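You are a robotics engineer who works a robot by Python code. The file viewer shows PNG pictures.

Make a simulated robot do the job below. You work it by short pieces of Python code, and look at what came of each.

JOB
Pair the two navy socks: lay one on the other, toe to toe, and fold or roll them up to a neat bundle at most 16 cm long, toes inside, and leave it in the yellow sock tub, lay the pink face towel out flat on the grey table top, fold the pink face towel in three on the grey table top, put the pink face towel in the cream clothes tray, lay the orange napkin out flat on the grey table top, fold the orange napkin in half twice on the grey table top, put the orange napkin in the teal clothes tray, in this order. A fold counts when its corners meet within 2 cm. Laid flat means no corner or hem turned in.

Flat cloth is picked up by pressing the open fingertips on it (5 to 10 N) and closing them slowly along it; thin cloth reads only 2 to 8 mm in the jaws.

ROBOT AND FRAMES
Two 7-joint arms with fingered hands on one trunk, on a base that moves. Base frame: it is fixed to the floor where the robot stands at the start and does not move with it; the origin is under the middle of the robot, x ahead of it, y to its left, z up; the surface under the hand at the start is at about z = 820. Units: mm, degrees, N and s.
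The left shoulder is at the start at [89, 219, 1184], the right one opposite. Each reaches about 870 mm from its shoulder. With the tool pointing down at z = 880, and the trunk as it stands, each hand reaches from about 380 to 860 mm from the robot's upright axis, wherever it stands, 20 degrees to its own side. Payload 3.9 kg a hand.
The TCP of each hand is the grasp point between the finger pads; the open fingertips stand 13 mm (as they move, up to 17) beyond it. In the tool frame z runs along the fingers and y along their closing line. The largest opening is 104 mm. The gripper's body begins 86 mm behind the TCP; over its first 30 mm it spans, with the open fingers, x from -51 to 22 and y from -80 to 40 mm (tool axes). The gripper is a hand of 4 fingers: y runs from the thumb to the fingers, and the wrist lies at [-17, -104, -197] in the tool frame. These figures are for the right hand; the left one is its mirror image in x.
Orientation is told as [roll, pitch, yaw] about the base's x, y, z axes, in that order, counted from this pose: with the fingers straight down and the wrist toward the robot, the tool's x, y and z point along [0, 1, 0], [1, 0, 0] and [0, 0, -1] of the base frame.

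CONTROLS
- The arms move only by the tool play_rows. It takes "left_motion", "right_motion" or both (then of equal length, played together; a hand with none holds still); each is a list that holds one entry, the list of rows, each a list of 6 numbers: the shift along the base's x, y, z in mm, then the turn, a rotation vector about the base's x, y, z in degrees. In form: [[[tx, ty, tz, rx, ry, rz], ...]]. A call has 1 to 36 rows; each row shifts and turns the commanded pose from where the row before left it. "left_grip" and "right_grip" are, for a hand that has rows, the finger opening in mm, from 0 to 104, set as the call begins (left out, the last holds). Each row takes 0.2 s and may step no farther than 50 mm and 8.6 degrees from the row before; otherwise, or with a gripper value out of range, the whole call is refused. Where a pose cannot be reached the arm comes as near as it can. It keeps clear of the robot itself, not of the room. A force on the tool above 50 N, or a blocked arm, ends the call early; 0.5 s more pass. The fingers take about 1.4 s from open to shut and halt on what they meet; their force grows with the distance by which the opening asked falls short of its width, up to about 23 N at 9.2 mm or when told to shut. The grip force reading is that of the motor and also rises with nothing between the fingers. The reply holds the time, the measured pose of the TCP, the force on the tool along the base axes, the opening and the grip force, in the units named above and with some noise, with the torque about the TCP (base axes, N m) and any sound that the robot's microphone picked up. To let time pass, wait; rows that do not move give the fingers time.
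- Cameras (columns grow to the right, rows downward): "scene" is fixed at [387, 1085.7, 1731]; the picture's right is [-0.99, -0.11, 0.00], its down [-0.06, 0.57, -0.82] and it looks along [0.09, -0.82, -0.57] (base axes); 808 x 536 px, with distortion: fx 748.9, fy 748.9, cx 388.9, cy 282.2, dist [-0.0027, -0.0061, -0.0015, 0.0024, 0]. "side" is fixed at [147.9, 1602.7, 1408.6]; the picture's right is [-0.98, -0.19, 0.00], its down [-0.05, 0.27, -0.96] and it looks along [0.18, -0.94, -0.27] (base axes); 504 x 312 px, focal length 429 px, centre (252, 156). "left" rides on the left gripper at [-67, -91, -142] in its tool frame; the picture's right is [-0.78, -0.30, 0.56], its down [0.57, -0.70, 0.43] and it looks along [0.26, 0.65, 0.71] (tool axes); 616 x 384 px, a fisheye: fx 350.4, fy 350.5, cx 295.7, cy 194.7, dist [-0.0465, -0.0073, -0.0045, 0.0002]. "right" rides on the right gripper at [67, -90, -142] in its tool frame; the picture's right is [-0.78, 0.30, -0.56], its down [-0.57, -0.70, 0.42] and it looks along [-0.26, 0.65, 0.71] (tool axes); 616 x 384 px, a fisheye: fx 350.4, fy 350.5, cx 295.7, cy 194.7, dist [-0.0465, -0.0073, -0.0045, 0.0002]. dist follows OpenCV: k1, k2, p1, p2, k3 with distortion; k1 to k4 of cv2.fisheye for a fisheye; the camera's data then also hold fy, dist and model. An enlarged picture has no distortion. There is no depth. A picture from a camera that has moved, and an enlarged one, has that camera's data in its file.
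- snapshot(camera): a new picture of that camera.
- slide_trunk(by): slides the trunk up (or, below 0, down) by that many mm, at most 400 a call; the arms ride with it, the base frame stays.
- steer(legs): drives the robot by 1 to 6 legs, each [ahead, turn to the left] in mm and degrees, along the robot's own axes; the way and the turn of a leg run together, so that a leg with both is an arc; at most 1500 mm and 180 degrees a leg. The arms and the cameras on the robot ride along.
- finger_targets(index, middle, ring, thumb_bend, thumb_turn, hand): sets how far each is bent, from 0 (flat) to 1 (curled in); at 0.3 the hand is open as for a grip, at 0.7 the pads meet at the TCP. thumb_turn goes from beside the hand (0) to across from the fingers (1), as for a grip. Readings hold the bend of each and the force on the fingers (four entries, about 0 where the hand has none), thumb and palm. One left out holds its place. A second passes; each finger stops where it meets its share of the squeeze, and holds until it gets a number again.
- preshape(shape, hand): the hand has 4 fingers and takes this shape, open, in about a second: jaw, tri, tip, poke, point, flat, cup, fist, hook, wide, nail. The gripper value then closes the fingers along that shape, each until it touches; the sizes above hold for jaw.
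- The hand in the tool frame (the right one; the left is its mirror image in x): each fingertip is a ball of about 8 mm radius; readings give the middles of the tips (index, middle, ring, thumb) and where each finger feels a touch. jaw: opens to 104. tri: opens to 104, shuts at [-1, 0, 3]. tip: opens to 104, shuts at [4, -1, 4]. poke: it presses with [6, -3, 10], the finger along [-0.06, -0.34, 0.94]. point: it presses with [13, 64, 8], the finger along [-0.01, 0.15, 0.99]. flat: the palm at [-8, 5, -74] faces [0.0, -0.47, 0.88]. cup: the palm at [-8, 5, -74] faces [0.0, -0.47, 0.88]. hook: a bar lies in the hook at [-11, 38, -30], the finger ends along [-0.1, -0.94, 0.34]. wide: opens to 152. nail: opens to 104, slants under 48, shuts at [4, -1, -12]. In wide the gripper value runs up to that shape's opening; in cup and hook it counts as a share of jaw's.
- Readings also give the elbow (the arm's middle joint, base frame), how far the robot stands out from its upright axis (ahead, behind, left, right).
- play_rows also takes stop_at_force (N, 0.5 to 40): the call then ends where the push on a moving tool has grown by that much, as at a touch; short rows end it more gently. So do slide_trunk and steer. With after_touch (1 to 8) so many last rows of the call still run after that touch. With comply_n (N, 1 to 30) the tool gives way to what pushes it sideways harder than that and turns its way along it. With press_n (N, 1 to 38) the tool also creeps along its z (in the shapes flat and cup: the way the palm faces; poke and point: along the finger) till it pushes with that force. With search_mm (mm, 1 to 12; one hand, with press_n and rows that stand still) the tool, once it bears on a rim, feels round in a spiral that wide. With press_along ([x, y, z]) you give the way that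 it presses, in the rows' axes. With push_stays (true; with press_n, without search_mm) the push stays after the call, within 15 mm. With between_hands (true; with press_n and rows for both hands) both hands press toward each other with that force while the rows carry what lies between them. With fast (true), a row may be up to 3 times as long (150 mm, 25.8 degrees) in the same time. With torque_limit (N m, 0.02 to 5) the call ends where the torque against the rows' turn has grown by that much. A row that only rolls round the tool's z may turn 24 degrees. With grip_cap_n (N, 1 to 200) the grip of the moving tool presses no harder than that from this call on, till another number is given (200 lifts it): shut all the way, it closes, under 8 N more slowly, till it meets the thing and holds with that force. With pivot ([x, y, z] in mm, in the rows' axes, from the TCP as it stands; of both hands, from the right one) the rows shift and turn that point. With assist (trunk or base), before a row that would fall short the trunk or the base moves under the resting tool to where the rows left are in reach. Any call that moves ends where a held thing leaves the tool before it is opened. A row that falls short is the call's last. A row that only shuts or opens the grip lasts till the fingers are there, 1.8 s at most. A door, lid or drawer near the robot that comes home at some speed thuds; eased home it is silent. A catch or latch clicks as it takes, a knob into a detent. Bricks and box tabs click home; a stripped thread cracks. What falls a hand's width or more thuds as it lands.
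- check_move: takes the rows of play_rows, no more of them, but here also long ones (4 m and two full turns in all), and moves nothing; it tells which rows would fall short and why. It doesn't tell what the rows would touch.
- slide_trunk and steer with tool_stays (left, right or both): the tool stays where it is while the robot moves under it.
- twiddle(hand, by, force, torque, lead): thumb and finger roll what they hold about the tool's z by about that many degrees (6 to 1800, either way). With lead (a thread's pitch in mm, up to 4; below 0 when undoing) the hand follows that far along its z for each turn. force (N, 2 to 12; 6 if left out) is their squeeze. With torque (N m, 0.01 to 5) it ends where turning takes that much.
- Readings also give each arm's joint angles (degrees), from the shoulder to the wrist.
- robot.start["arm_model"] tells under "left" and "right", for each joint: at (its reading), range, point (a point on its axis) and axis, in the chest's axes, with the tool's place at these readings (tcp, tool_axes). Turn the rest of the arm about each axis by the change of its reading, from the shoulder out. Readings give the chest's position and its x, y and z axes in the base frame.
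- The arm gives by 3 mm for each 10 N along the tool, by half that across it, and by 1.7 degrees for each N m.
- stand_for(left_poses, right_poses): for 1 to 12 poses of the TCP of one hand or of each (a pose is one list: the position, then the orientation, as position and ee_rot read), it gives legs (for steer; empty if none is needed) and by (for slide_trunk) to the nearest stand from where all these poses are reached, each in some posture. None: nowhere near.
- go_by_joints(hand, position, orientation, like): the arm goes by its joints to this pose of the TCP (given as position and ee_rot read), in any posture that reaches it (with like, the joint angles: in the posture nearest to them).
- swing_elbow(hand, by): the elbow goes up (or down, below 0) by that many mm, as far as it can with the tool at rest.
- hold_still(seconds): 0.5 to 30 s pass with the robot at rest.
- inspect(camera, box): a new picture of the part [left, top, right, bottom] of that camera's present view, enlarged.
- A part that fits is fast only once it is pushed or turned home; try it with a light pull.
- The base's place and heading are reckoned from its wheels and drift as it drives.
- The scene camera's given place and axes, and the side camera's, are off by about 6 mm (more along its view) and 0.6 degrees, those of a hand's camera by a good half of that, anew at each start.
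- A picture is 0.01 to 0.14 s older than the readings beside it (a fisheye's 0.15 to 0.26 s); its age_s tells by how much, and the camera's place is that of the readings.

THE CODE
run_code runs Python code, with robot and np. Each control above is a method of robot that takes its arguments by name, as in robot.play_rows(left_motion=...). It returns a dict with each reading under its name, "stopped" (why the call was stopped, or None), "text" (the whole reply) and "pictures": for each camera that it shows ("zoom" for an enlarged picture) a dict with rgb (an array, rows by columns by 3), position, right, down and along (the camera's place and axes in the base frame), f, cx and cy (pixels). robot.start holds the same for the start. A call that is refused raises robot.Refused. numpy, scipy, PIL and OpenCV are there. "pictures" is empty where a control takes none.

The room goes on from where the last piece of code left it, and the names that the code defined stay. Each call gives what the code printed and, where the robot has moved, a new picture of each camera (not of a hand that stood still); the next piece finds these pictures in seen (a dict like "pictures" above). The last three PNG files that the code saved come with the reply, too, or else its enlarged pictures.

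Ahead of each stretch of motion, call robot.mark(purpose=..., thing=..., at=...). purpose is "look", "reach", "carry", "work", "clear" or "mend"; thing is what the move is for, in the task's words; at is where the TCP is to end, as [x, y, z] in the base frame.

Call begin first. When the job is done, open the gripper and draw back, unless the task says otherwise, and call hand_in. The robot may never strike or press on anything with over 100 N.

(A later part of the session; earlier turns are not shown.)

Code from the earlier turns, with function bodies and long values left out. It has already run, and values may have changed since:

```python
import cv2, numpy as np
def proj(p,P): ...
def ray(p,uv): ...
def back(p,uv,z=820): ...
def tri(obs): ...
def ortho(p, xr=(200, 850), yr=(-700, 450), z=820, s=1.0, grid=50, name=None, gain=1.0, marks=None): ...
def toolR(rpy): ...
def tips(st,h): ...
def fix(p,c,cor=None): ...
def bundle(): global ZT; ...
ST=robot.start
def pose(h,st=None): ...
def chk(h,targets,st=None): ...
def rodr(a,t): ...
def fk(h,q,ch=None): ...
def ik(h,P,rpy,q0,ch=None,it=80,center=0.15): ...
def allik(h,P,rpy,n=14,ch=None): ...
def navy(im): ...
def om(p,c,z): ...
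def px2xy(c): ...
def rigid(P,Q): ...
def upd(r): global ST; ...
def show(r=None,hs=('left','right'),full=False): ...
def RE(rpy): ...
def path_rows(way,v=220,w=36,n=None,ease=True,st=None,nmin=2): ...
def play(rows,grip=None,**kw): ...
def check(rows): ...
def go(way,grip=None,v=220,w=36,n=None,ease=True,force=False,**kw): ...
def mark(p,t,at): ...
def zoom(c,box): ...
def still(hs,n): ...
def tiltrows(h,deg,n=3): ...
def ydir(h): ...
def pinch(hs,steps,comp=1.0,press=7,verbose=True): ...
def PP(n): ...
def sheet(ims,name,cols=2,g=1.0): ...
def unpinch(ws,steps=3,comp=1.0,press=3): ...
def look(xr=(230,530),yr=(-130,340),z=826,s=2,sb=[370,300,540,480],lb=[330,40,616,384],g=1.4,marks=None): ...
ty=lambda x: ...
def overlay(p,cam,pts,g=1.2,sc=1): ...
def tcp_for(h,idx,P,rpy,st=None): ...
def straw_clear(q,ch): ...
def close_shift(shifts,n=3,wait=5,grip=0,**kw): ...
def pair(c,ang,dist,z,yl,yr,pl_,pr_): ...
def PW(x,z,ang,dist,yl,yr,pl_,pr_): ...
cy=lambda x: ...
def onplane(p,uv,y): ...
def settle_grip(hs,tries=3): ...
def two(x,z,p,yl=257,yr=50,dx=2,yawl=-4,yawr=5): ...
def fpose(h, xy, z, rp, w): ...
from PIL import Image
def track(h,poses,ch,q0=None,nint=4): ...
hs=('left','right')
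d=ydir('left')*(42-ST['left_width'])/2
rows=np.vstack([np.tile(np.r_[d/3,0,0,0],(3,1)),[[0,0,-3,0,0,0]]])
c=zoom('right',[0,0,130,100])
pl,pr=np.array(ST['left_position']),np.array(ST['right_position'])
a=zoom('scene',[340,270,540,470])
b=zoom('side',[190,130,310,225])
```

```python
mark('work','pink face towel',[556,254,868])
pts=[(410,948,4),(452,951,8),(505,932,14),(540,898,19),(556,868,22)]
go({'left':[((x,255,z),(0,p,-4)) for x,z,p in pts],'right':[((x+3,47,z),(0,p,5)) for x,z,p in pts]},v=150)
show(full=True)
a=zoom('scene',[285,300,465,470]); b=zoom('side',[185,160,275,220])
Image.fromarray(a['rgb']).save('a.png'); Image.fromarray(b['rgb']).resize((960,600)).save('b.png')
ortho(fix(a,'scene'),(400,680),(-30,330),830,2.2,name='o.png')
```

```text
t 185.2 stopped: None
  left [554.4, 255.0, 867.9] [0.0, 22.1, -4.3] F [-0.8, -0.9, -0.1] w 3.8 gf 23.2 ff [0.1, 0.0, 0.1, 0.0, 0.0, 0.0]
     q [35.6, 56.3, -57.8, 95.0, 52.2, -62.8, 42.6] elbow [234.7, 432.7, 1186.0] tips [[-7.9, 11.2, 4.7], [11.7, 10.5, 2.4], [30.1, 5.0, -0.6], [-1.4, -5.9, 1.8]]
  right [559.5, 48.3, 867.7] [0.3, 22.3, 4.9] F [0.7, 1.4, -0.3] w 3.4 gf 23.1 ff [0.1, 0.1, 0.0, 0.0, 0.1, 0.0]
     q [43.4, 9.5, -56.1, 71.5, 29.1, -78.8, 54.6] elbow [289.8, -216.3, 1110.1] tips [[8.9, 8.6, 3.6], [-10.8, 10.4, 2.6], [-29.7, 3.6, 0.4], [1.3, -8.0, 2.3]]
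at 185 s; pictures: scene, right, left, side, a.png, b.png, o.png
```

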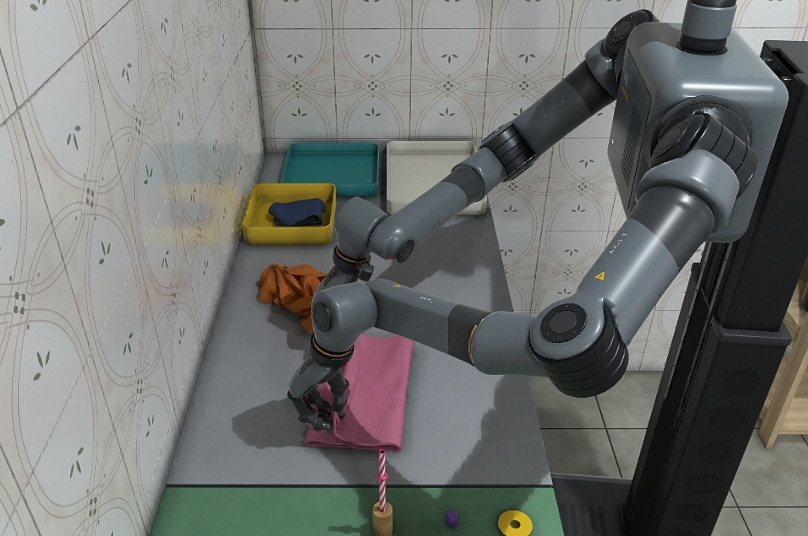

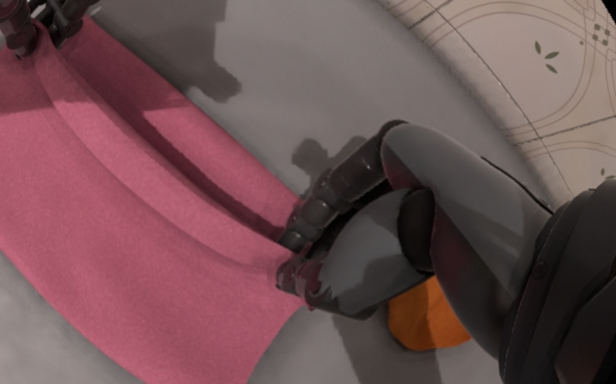

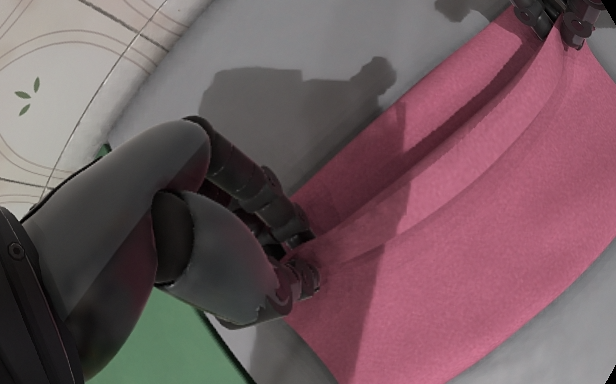

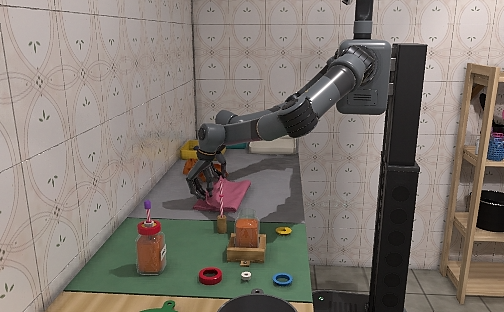

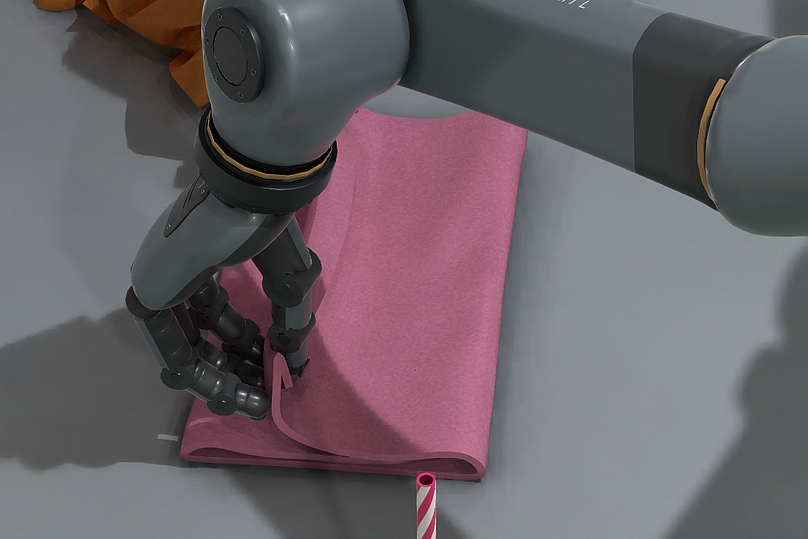

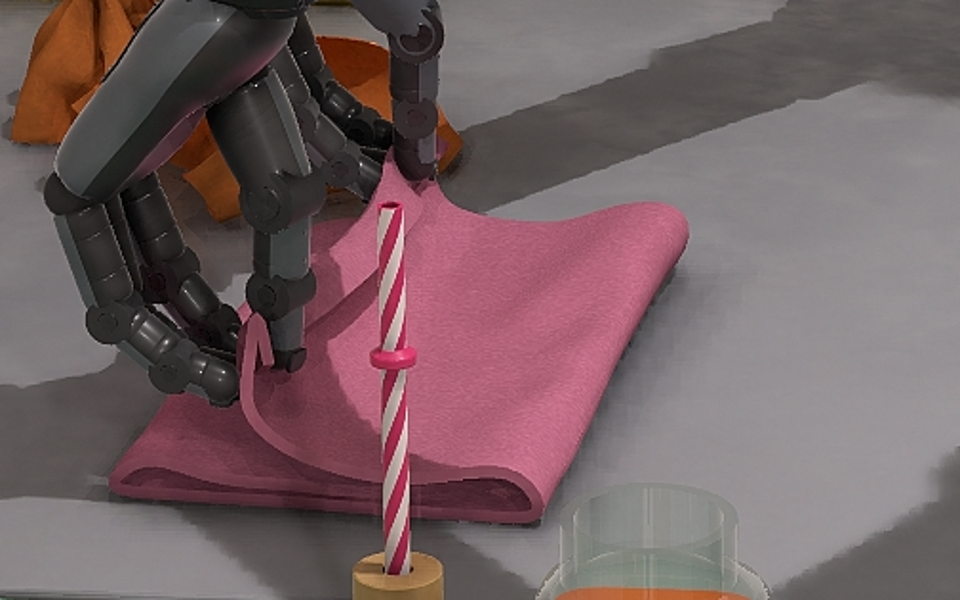

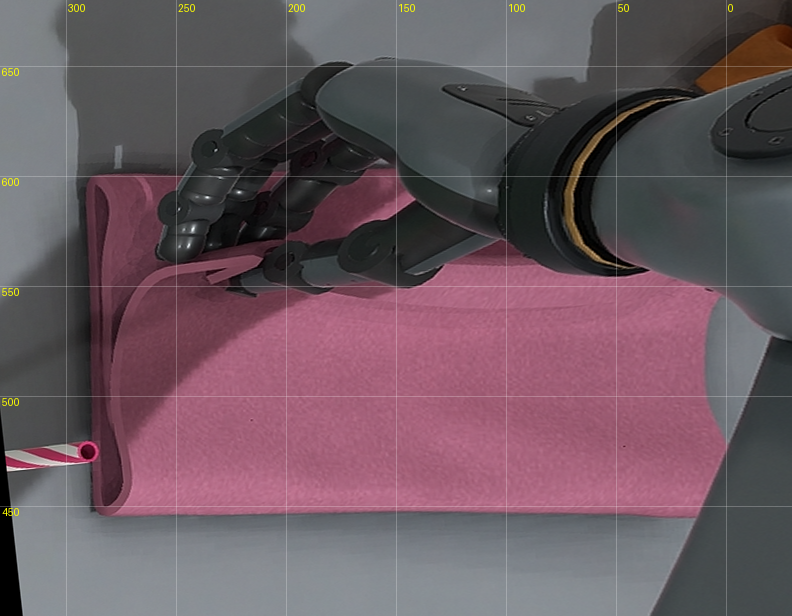

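```python
mark('work','pink face towel',[566,255,860])
go({'left':[((566,256,860),(0,24,-4))],'right':[((569,48,860),(0,24,5))]},v=60)
mark('clear','pink face towel',[584,256,874])
go({'left':[((584,256,874),(0,22,-4))],'right':[((587,48,874),(0,22,5))]},grip={'left':62,'right':62},n=5)
show(full=True)
a=zoom('scene',[285,300,465,470]); b=zoom('side',[185,160,275,220])
Image.fromarray(a['rgb']).save('a.png'); Image.fromarray(b['rgb']).resize((960,600)).save('b.png')
```

```text
t 187.9 stopped: None
  left [584.1, 256.9, 873.8] [0.1, 22.4, -3.8] F [0.7, 0.0, 1.0] w 63.5 gf 0.1 ff [0.1, 0.0, 0.0, 0.0, 0.1, 0.0]
     q [39.4, 52.9, -57.5, 88.1, 54.8, -63.7, 39.2] elbow [254.4, 417.4, 1184.4] tips [[-10.6, 38.1, 3.8], [11.3, 38.0, 5.2], [33.0, 39.3, -0.7], [0.1, -39.7, 2.3]]
  right [585.7, 46.8, 875.2] [-0.3, 22.7, 5.0] F [0.5, -0.3, -1.0] w 63.6 gf 0.0 ff [0.0, 0.0, 0.0, 0.0, 0.1, 0.0]
     q [47.9, 7.2, -54.9, 64.0, 31.8, -77.3, 51.5] elbow [304.8, -201.3, 1130.7] tips [[10.9, 39.2, 4.0], [-10.9, 39.4, 4.7], [-32.6, 40.1, 0.9], [-0.5, -40.8, 3.1]]
at 188 s; pictures: scene, right, left, side, a.png, b.png
```

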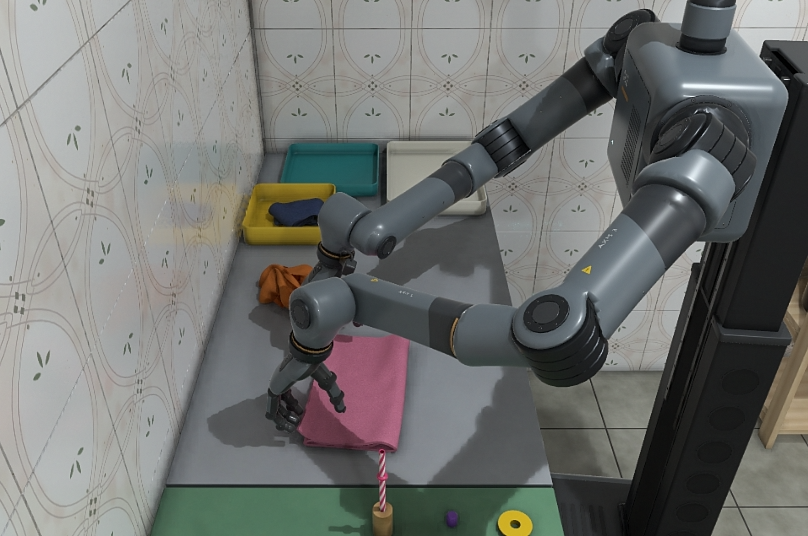

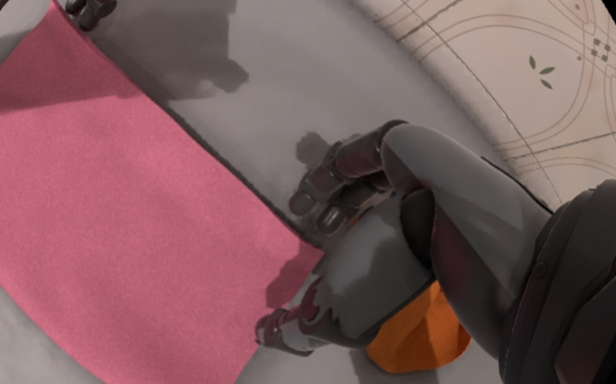

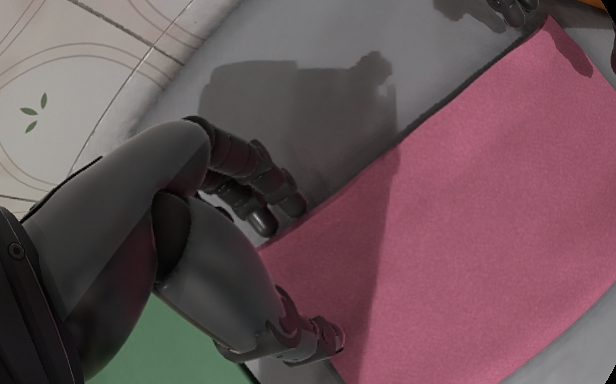

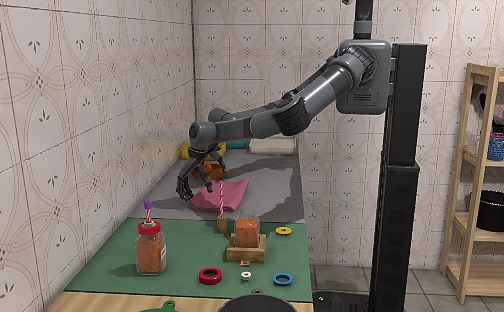

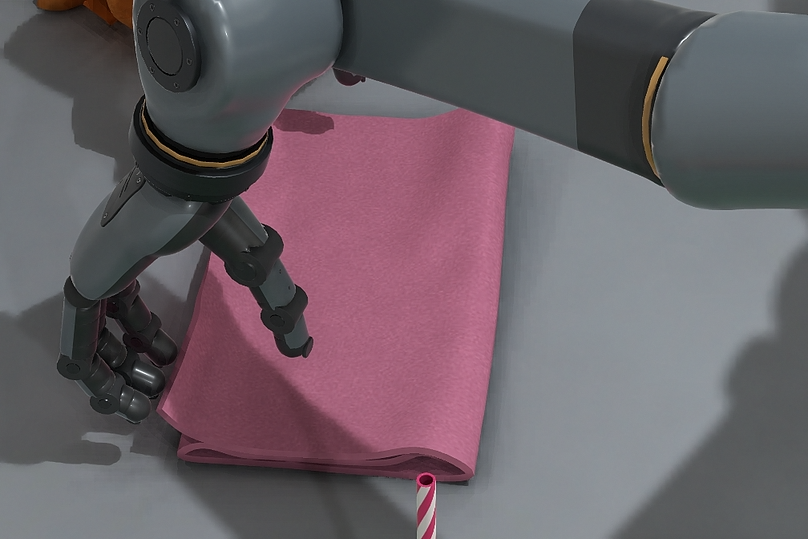

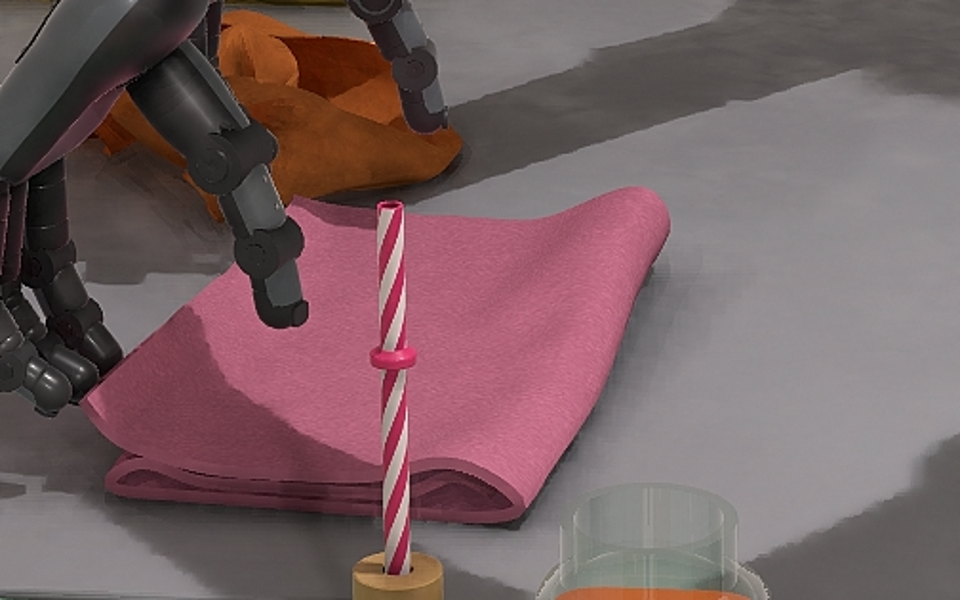

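```python
mark('clear','pink face towel',[575,290,960])
go({'left':[((598,257,880),(0,20,-4)),((600,265,915),(0,12,-10)),((575,290,960),(0,2,-22))],
    'right':[((600,47,880),(0,20,5)),((602,40,915),(0,12,10)),((575,10,960),(0,2,22))]},v=150)
show(full=True)
a=zoom('scene',[285,320,425,470]); b=zoom('side',[185,160,275,220])
Image.fromarray(a['rgb']).save('a.png'); Image.fromarray(b['rgb']).resize((960,600)).save('b.png')
ortho(fix(a,'scene'),(400,680),(-30,330),832,2.2,name='o.png')
```

```text
t 189.6 stopped: None
  left [575.7, 289.1, 960.4] [0.0, 1.5, -22.4] F [0.4, 0.5, 0.8] w 63.5 gf 0.0 ff [0.0, 0.0, 0.0, 0.0, 0.0, 0.1]
     q [28.4, 74.7, -49.1, 109.8, 55.9, -41.2, 26.0] elbow [179.4, 486.8, 1245.4] tips [[-10.6, 38.1, 3.8], [11.3, 38.0, 5.2], [33.0, 39.3, -0.7], [0.1, -39.7, 2.3]]
  right [574.2, 8.3, 957.9] [0.0, 1.6, 21.9] F [0.3, 0.1, 0.0] w 63.6 gf 0.1 ff [0.0, 0.0, 0.1, 0.1, 0.0, 0.0]
     q [37.1, 27.4, -54.2, 100.3, 22.0, -70.5, 44.9] elbow [270.9, -313.4, 1112.3] tips [[10.9, 39.2, 4.0], [-10.9, 39.4, 4.7], [-32.6, 40.1, 0.9], [-0.5, -40.8, 3.1]]
at 190 s; pictures: scene, right, left, side, a.png, b.png, o.png
```

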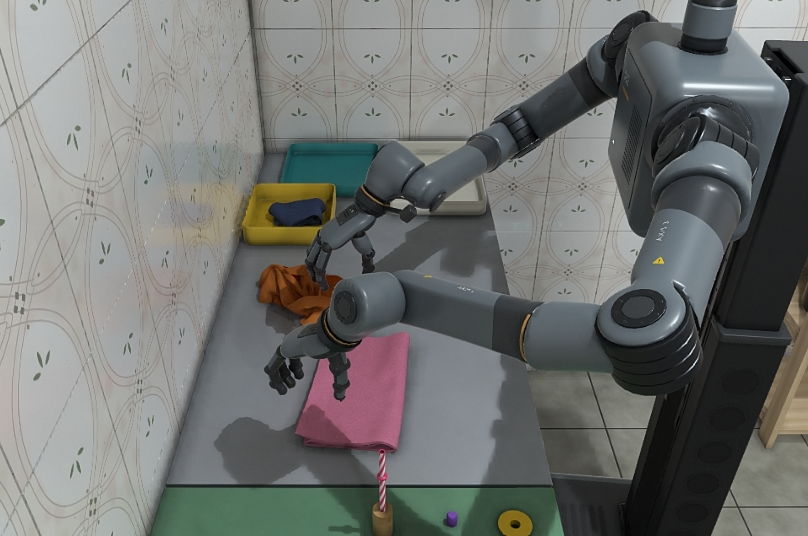

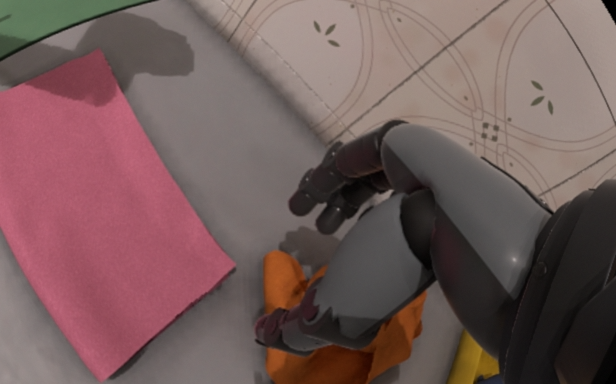

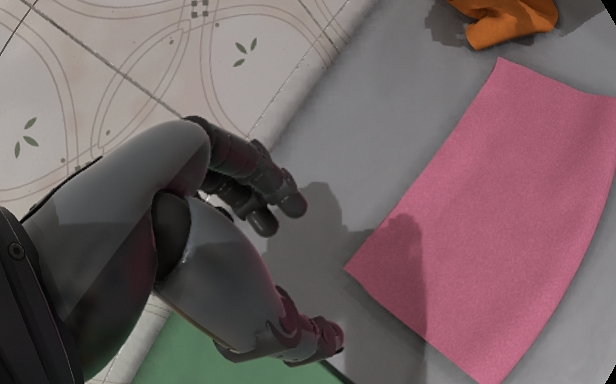

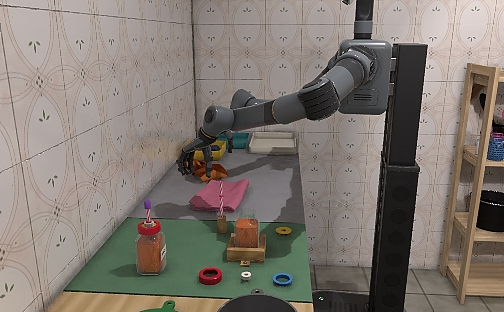

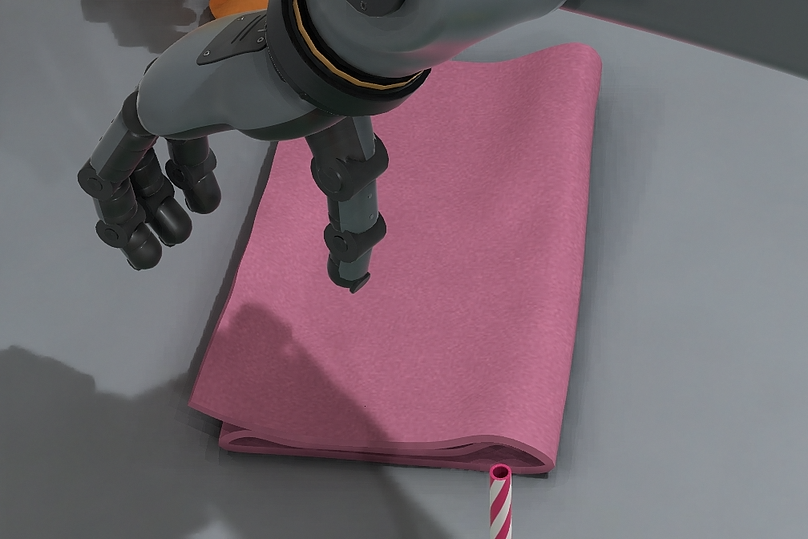

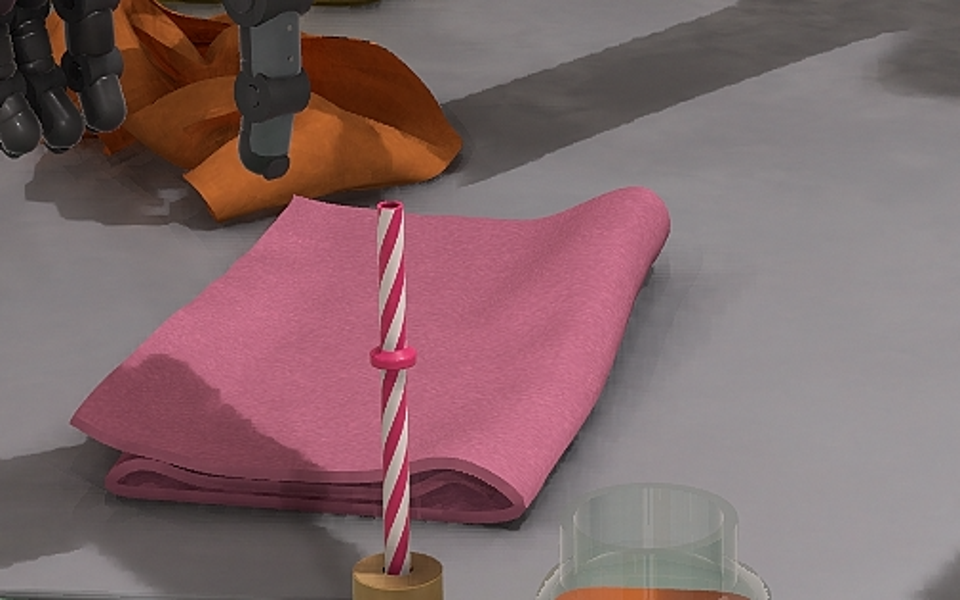

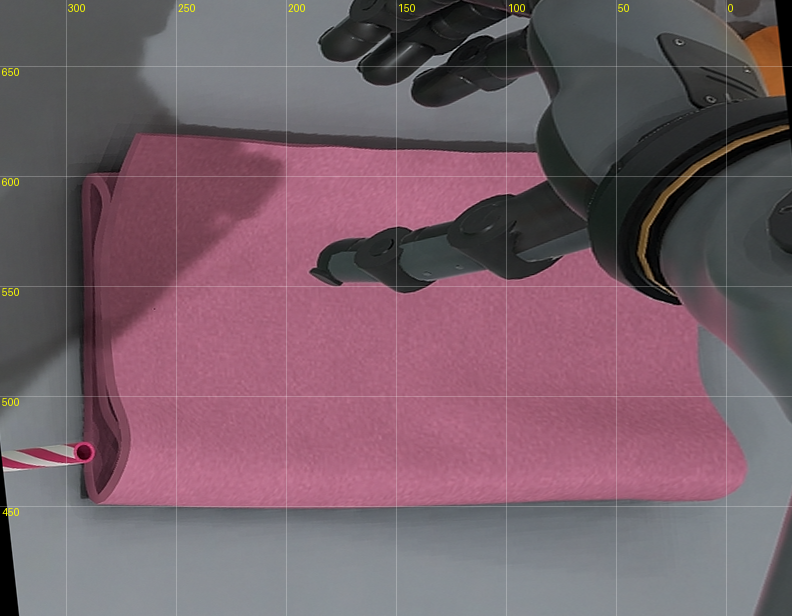

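```python
L=fix(robot.snapshot(camera='left')['pictures']['left'],'left'); Rr=fix(robot.snapshot(camera='right')['pictures']['right'],'right')
A=fix(a,'scene');B=fix(b,'side')
print('cornerL',tri([(L,(345,268)),(Rr,(100,50)),(A,(190,402))]))
sx=B['rgb'].shape[1]/960; sy=B['rgb'].shape[0]/600
print('cornerL side',tri([(L,(345,268)),(B,(72*sx,420*sy)),(A,(190,402))]))
print('cornerR',tri([(L,(498,57)),(Rr,(235,267)),(B,(295*sx,197*sy))]))
print('foldL',tri([(A,(219,440)),(B,(106*sx,480*sy))]))
print('fold2L',tri([(A,(555,462)),(B,(528*sx,505*sy))]))
c=zoom('right',[60,230,260,384]); d=zoom('left',[470,30,616,150])
sheet([c['rgb'],d['rgb']],'s1.png',cols=2,g=1.5)
```

```text
cornerL (array([613.3, 283.5, 849.3]), [np.float64(1.9057943806926518), np.float64(2.2715729877220165), np.float64(1.2898390614403235)])
cornerL side (array([613.5, 284.4, 850.4]), [np.float64(0.6635206436024806), np.float64(1.105214584048192), np.float64(1.0985049239538895)])
cornerR (array([607. ,  24.1, 841.6]), [np.float64(2.658120435557204), np.float64(1.8722319050980414), np.float64(1.4855400651824293)])
foldL (array([602.2, 282.7, 827.1]), [np.float64(0.004794718649614232), np.float64(0.004794718649585882)])
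fold2L (array([451. , 281.2, 829.4]), [np.float64(0.01444910256696223), np.float64(0.014449102566838758)])
at 190 s; pictures: s1.png
```

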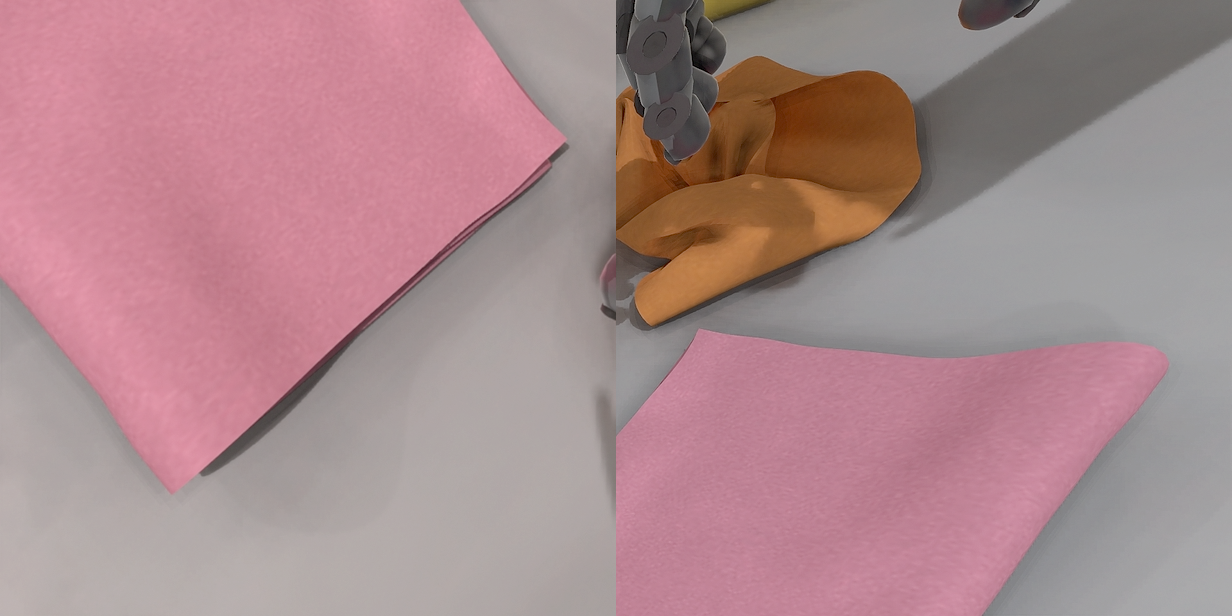

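```python
def tpose(T,rp,w): return np.array(T,float)-toolR(rp)@np.array([0,-(w/2+8),3.0])
mark('mend','pink face towel',[594,250,843])
rl=(0,10,-3); rr=(0,11,3)
PL=tpose((564,251,846),rl,48); PR=tpose((560,52,845),rr,48)
print(PL,PR)
go({'left':[(PL+[3,4,35],(0,10,-6)),(PL,rl)],'right':[(PR+[3,-4,35],(0,11,6)),(PR,rr)]},grip={'left':48,'right':48},v=130)
show(); print(tips(ST,'left').round(1),tips(ST,'right').round(1))
def look2():
    a=zoom('scene',[275,385,365,455]); b=zoom('side',[183,185,233,218]); c=zoom('right',[0,0,140,100]); d=zoom('left',[476,0,616,100])
    sheet([a['rgb'],np.array(Image.fromarray(b['rgb']).resize((808,533)))],'s1.png',cols=2,g=1.3)
    sheet([c['rgb'],d['rgb']],'s2.png',cols=2,g=1.5)
look2()
```

```text
[596.  249.3 843.4] [591.9  53.7 841.8]
t 191.5 stopped: None
  left [595.4, 250.4, 845.1] [-0.1, 10.2, -3.1] F [0.0, -0.2, 0.3] w 47.7 gf 0.0 ff [0.0, 0.0, 0.0, 0.0, 0.1, 0.1]
  right [591.8, 55.5, 844.5] [0.2, 11.1, 2.9] F [-0.1, 0.4, 0.1] w 47.7 gf 0.1 ff [0.0, 0.1, 0.0, 0.0, 0.1, 0.0]
[[626.4 238.6 835. ]
 [627.  260.1 835.3]
 [628.4 280.6 839.4]
 [562.7 252.5 848.6]] [[621.6  67.4 835.1]
 [623.3  46.  835.1]
 [624.9  25.2 836.7]
 [559.1  54.1 847.9]]
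at 192 s; pictures: scene, right, left, side, s1.png, s2.png
```

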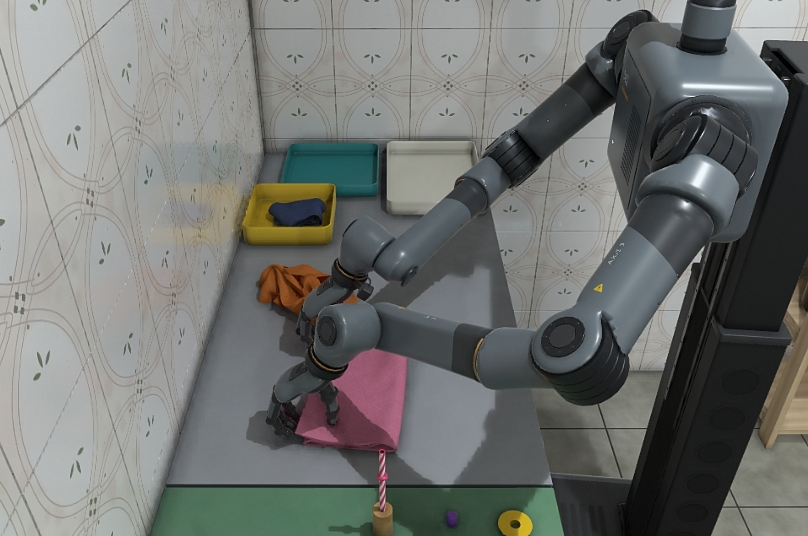

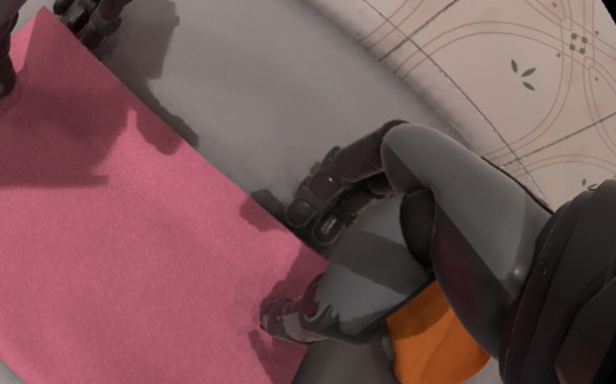

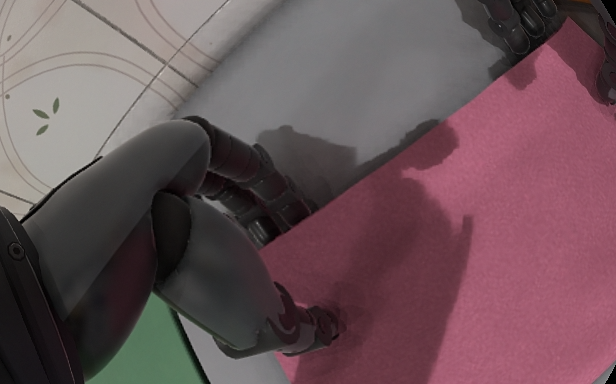

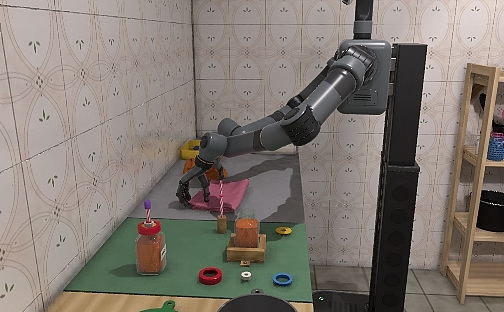

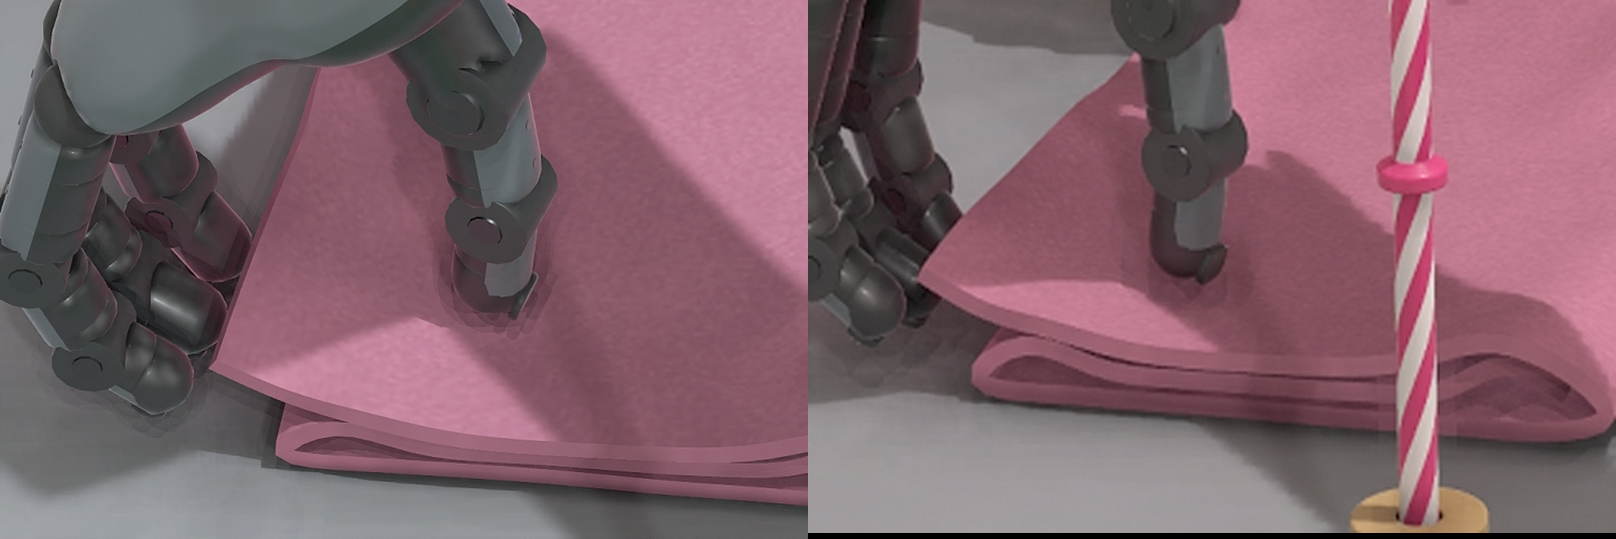

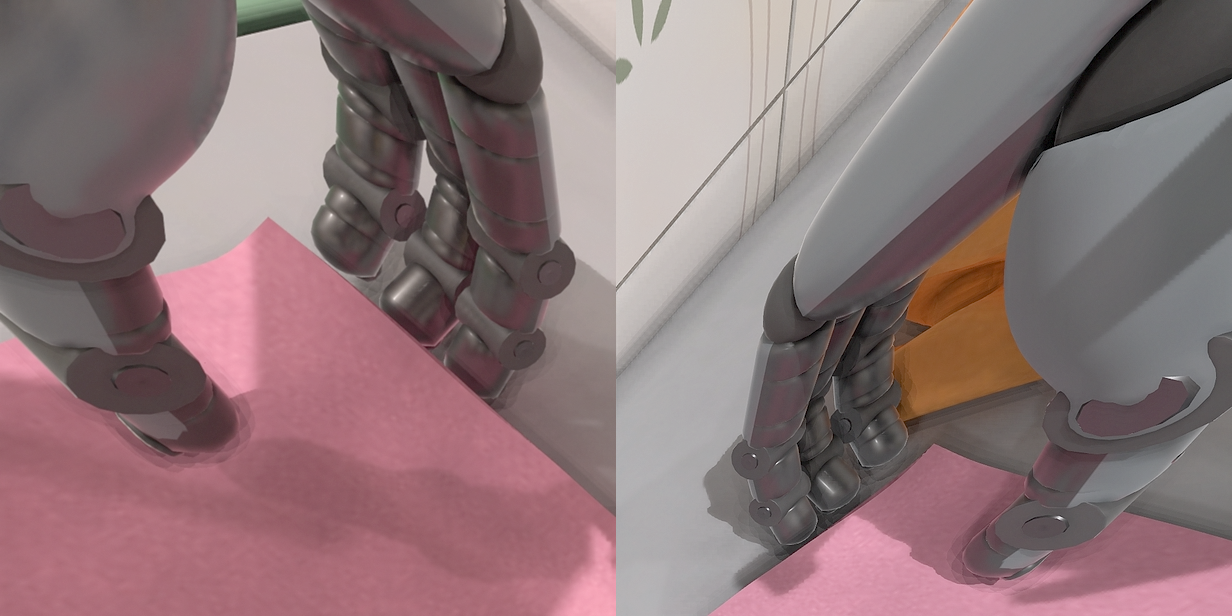

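```python
rl=(0,8,-3); rr=(0,8,3)
PL=tpose((563,252,843),rl,32); PR=tpose((559,54,841.5),rr,32)
go({'left':[(PL,rl)],'right':[(PR,rr)]},grip={'left':32,'right':32},n=3)
show(); print(tips(ST,'left').round(1),tips(ST,'right').round(1))
look2()
```

```text
t 192.6 stopped: None
  left [587.4, 250.7, 840.7] [0.2, 8.3, -2.6] F [-0.4, -0.7, 0.9] w 30.3 gf 3.8 ff [0.0, 0.0, 0.1, 0.1, 0.0, 0.0]
  right [584.9, 55.5, 841.4] [-0.1, 7.9, 2.9] F [-0.3, 0.6, -0.1] w 26.7 gf 4.5 ff [0.0, 0.0, 0.1, 0.0, 0.0, 0.1]
[[606.3 240.8 835.2]
 [608.8 260.6 835.2]
 [608.5 281.3 837.9]
 [567.6 251.6 841.6]] [[599.7  63.5 837.4]
 [605.1  45.1 835.8]
 [605.1  25.  837.8]
 [573.8  55.8 843.1]]
at 193 s; pictures: scene, right, left, side, s1.png, s2.png
```

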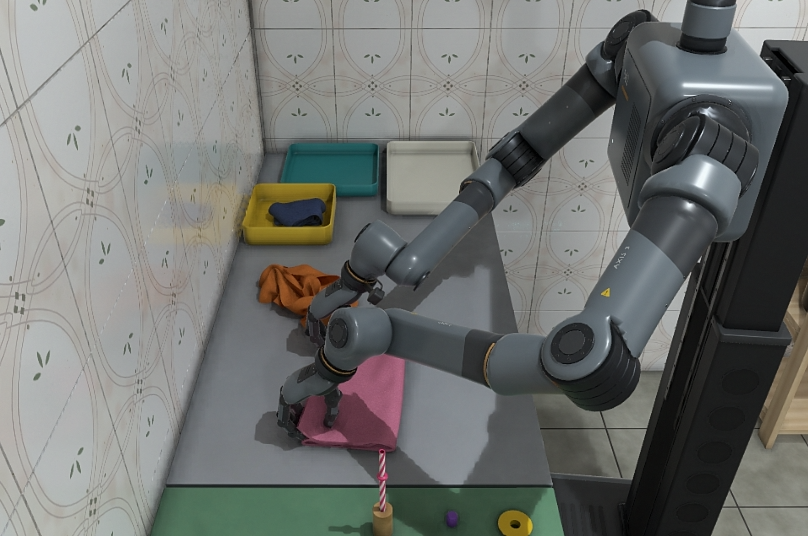

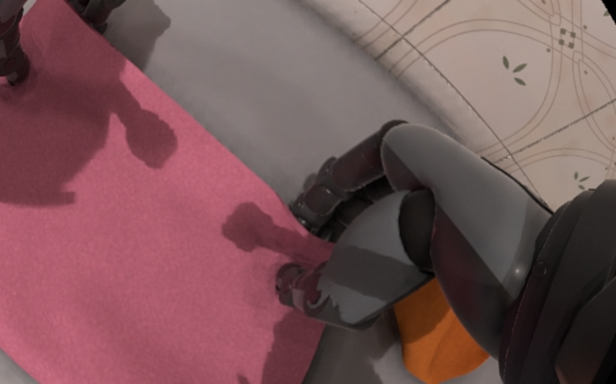

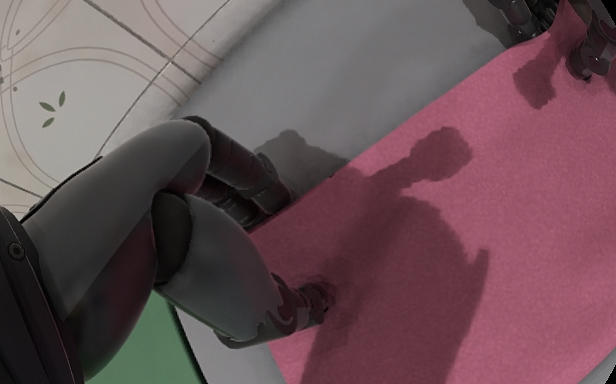

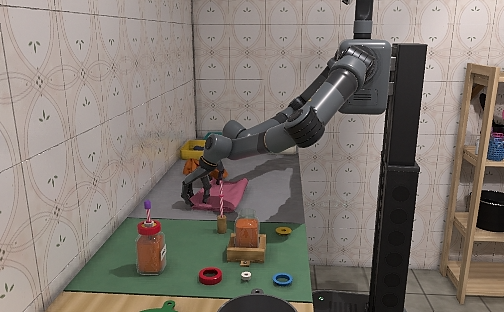

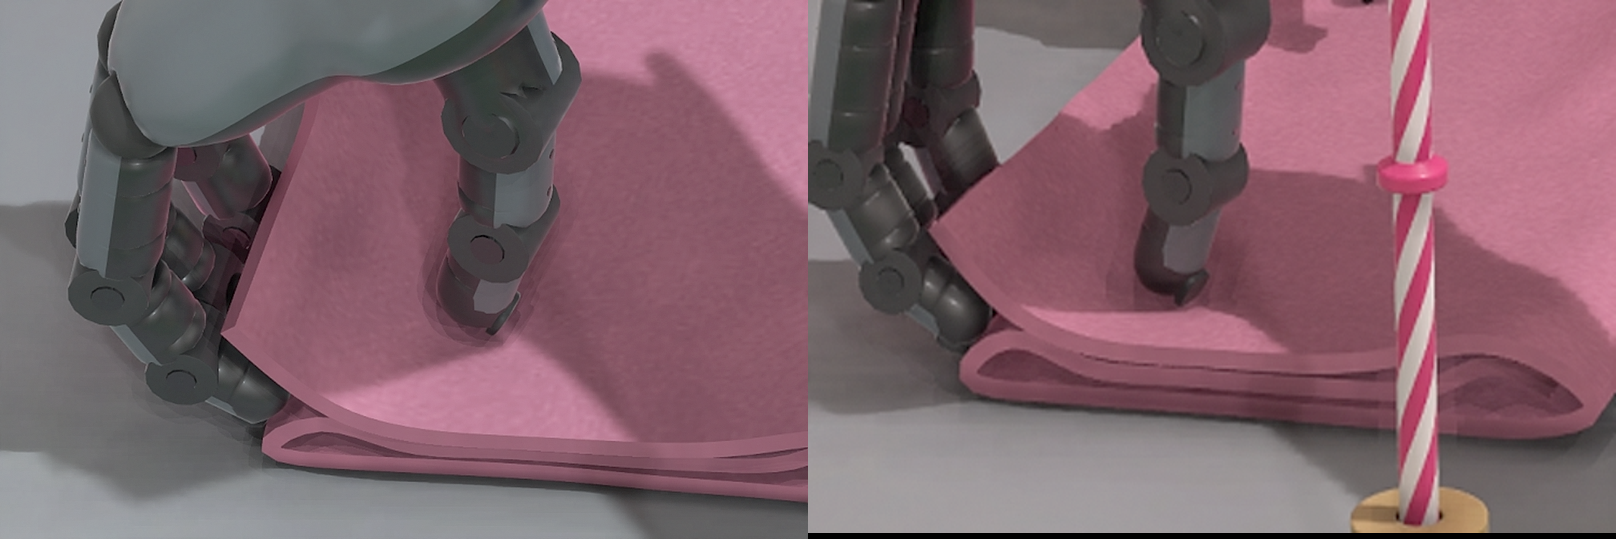

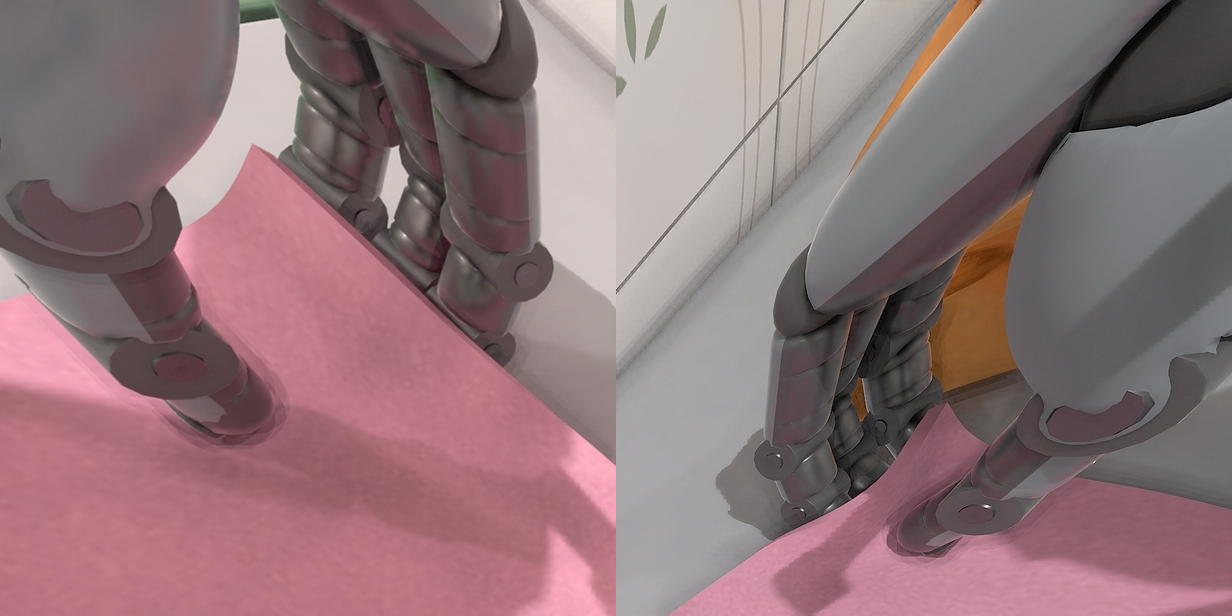

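```python
go({'left':[((585,251,847),(0,0,-3))],'right':[((583,55,847),(0,0,3))]},n=3)
close_shift({'left':(-5,0,1),'right':(-3,0,1)},n=2,wait=3)
settle_grip(hs)
show(); print(tips(ST,'left').round(1),tips(ST,'right').round(1))
look2()
```

```text
t 195.7 stopped: None
  left [578.4, 248.9, 848.5] [-0.1, -0.3, -3.1] F [-0.3, -0.6, 0.5] w 7.9 gf 23.2 ff [0.0, 0.0, 0.0, 0.1, 0.0, 0.1]
  right [579.6, 55.9, 847.8] [0.3, 0.1, 3.1] F [-0.2, -0.5, -0.3] w 7.0 gf 23.0 ff [0.0, 0.0, 0.0, 0.0, 0.0, 0.1]
[[589.5 240.3 845.5]
 [589.1 259.4 846.9]
 [588.1 278.8 848.2]
 [575.3 248.7 849.2]] [[590.1  64.3 844.4]
 [589.4  45.2 844.4]
 [587.9  25.9 847.3]
 [575.8  56.8 848.1]]
at 196 s; pictures: scene, right, left, side, s1.png, s2.png
```

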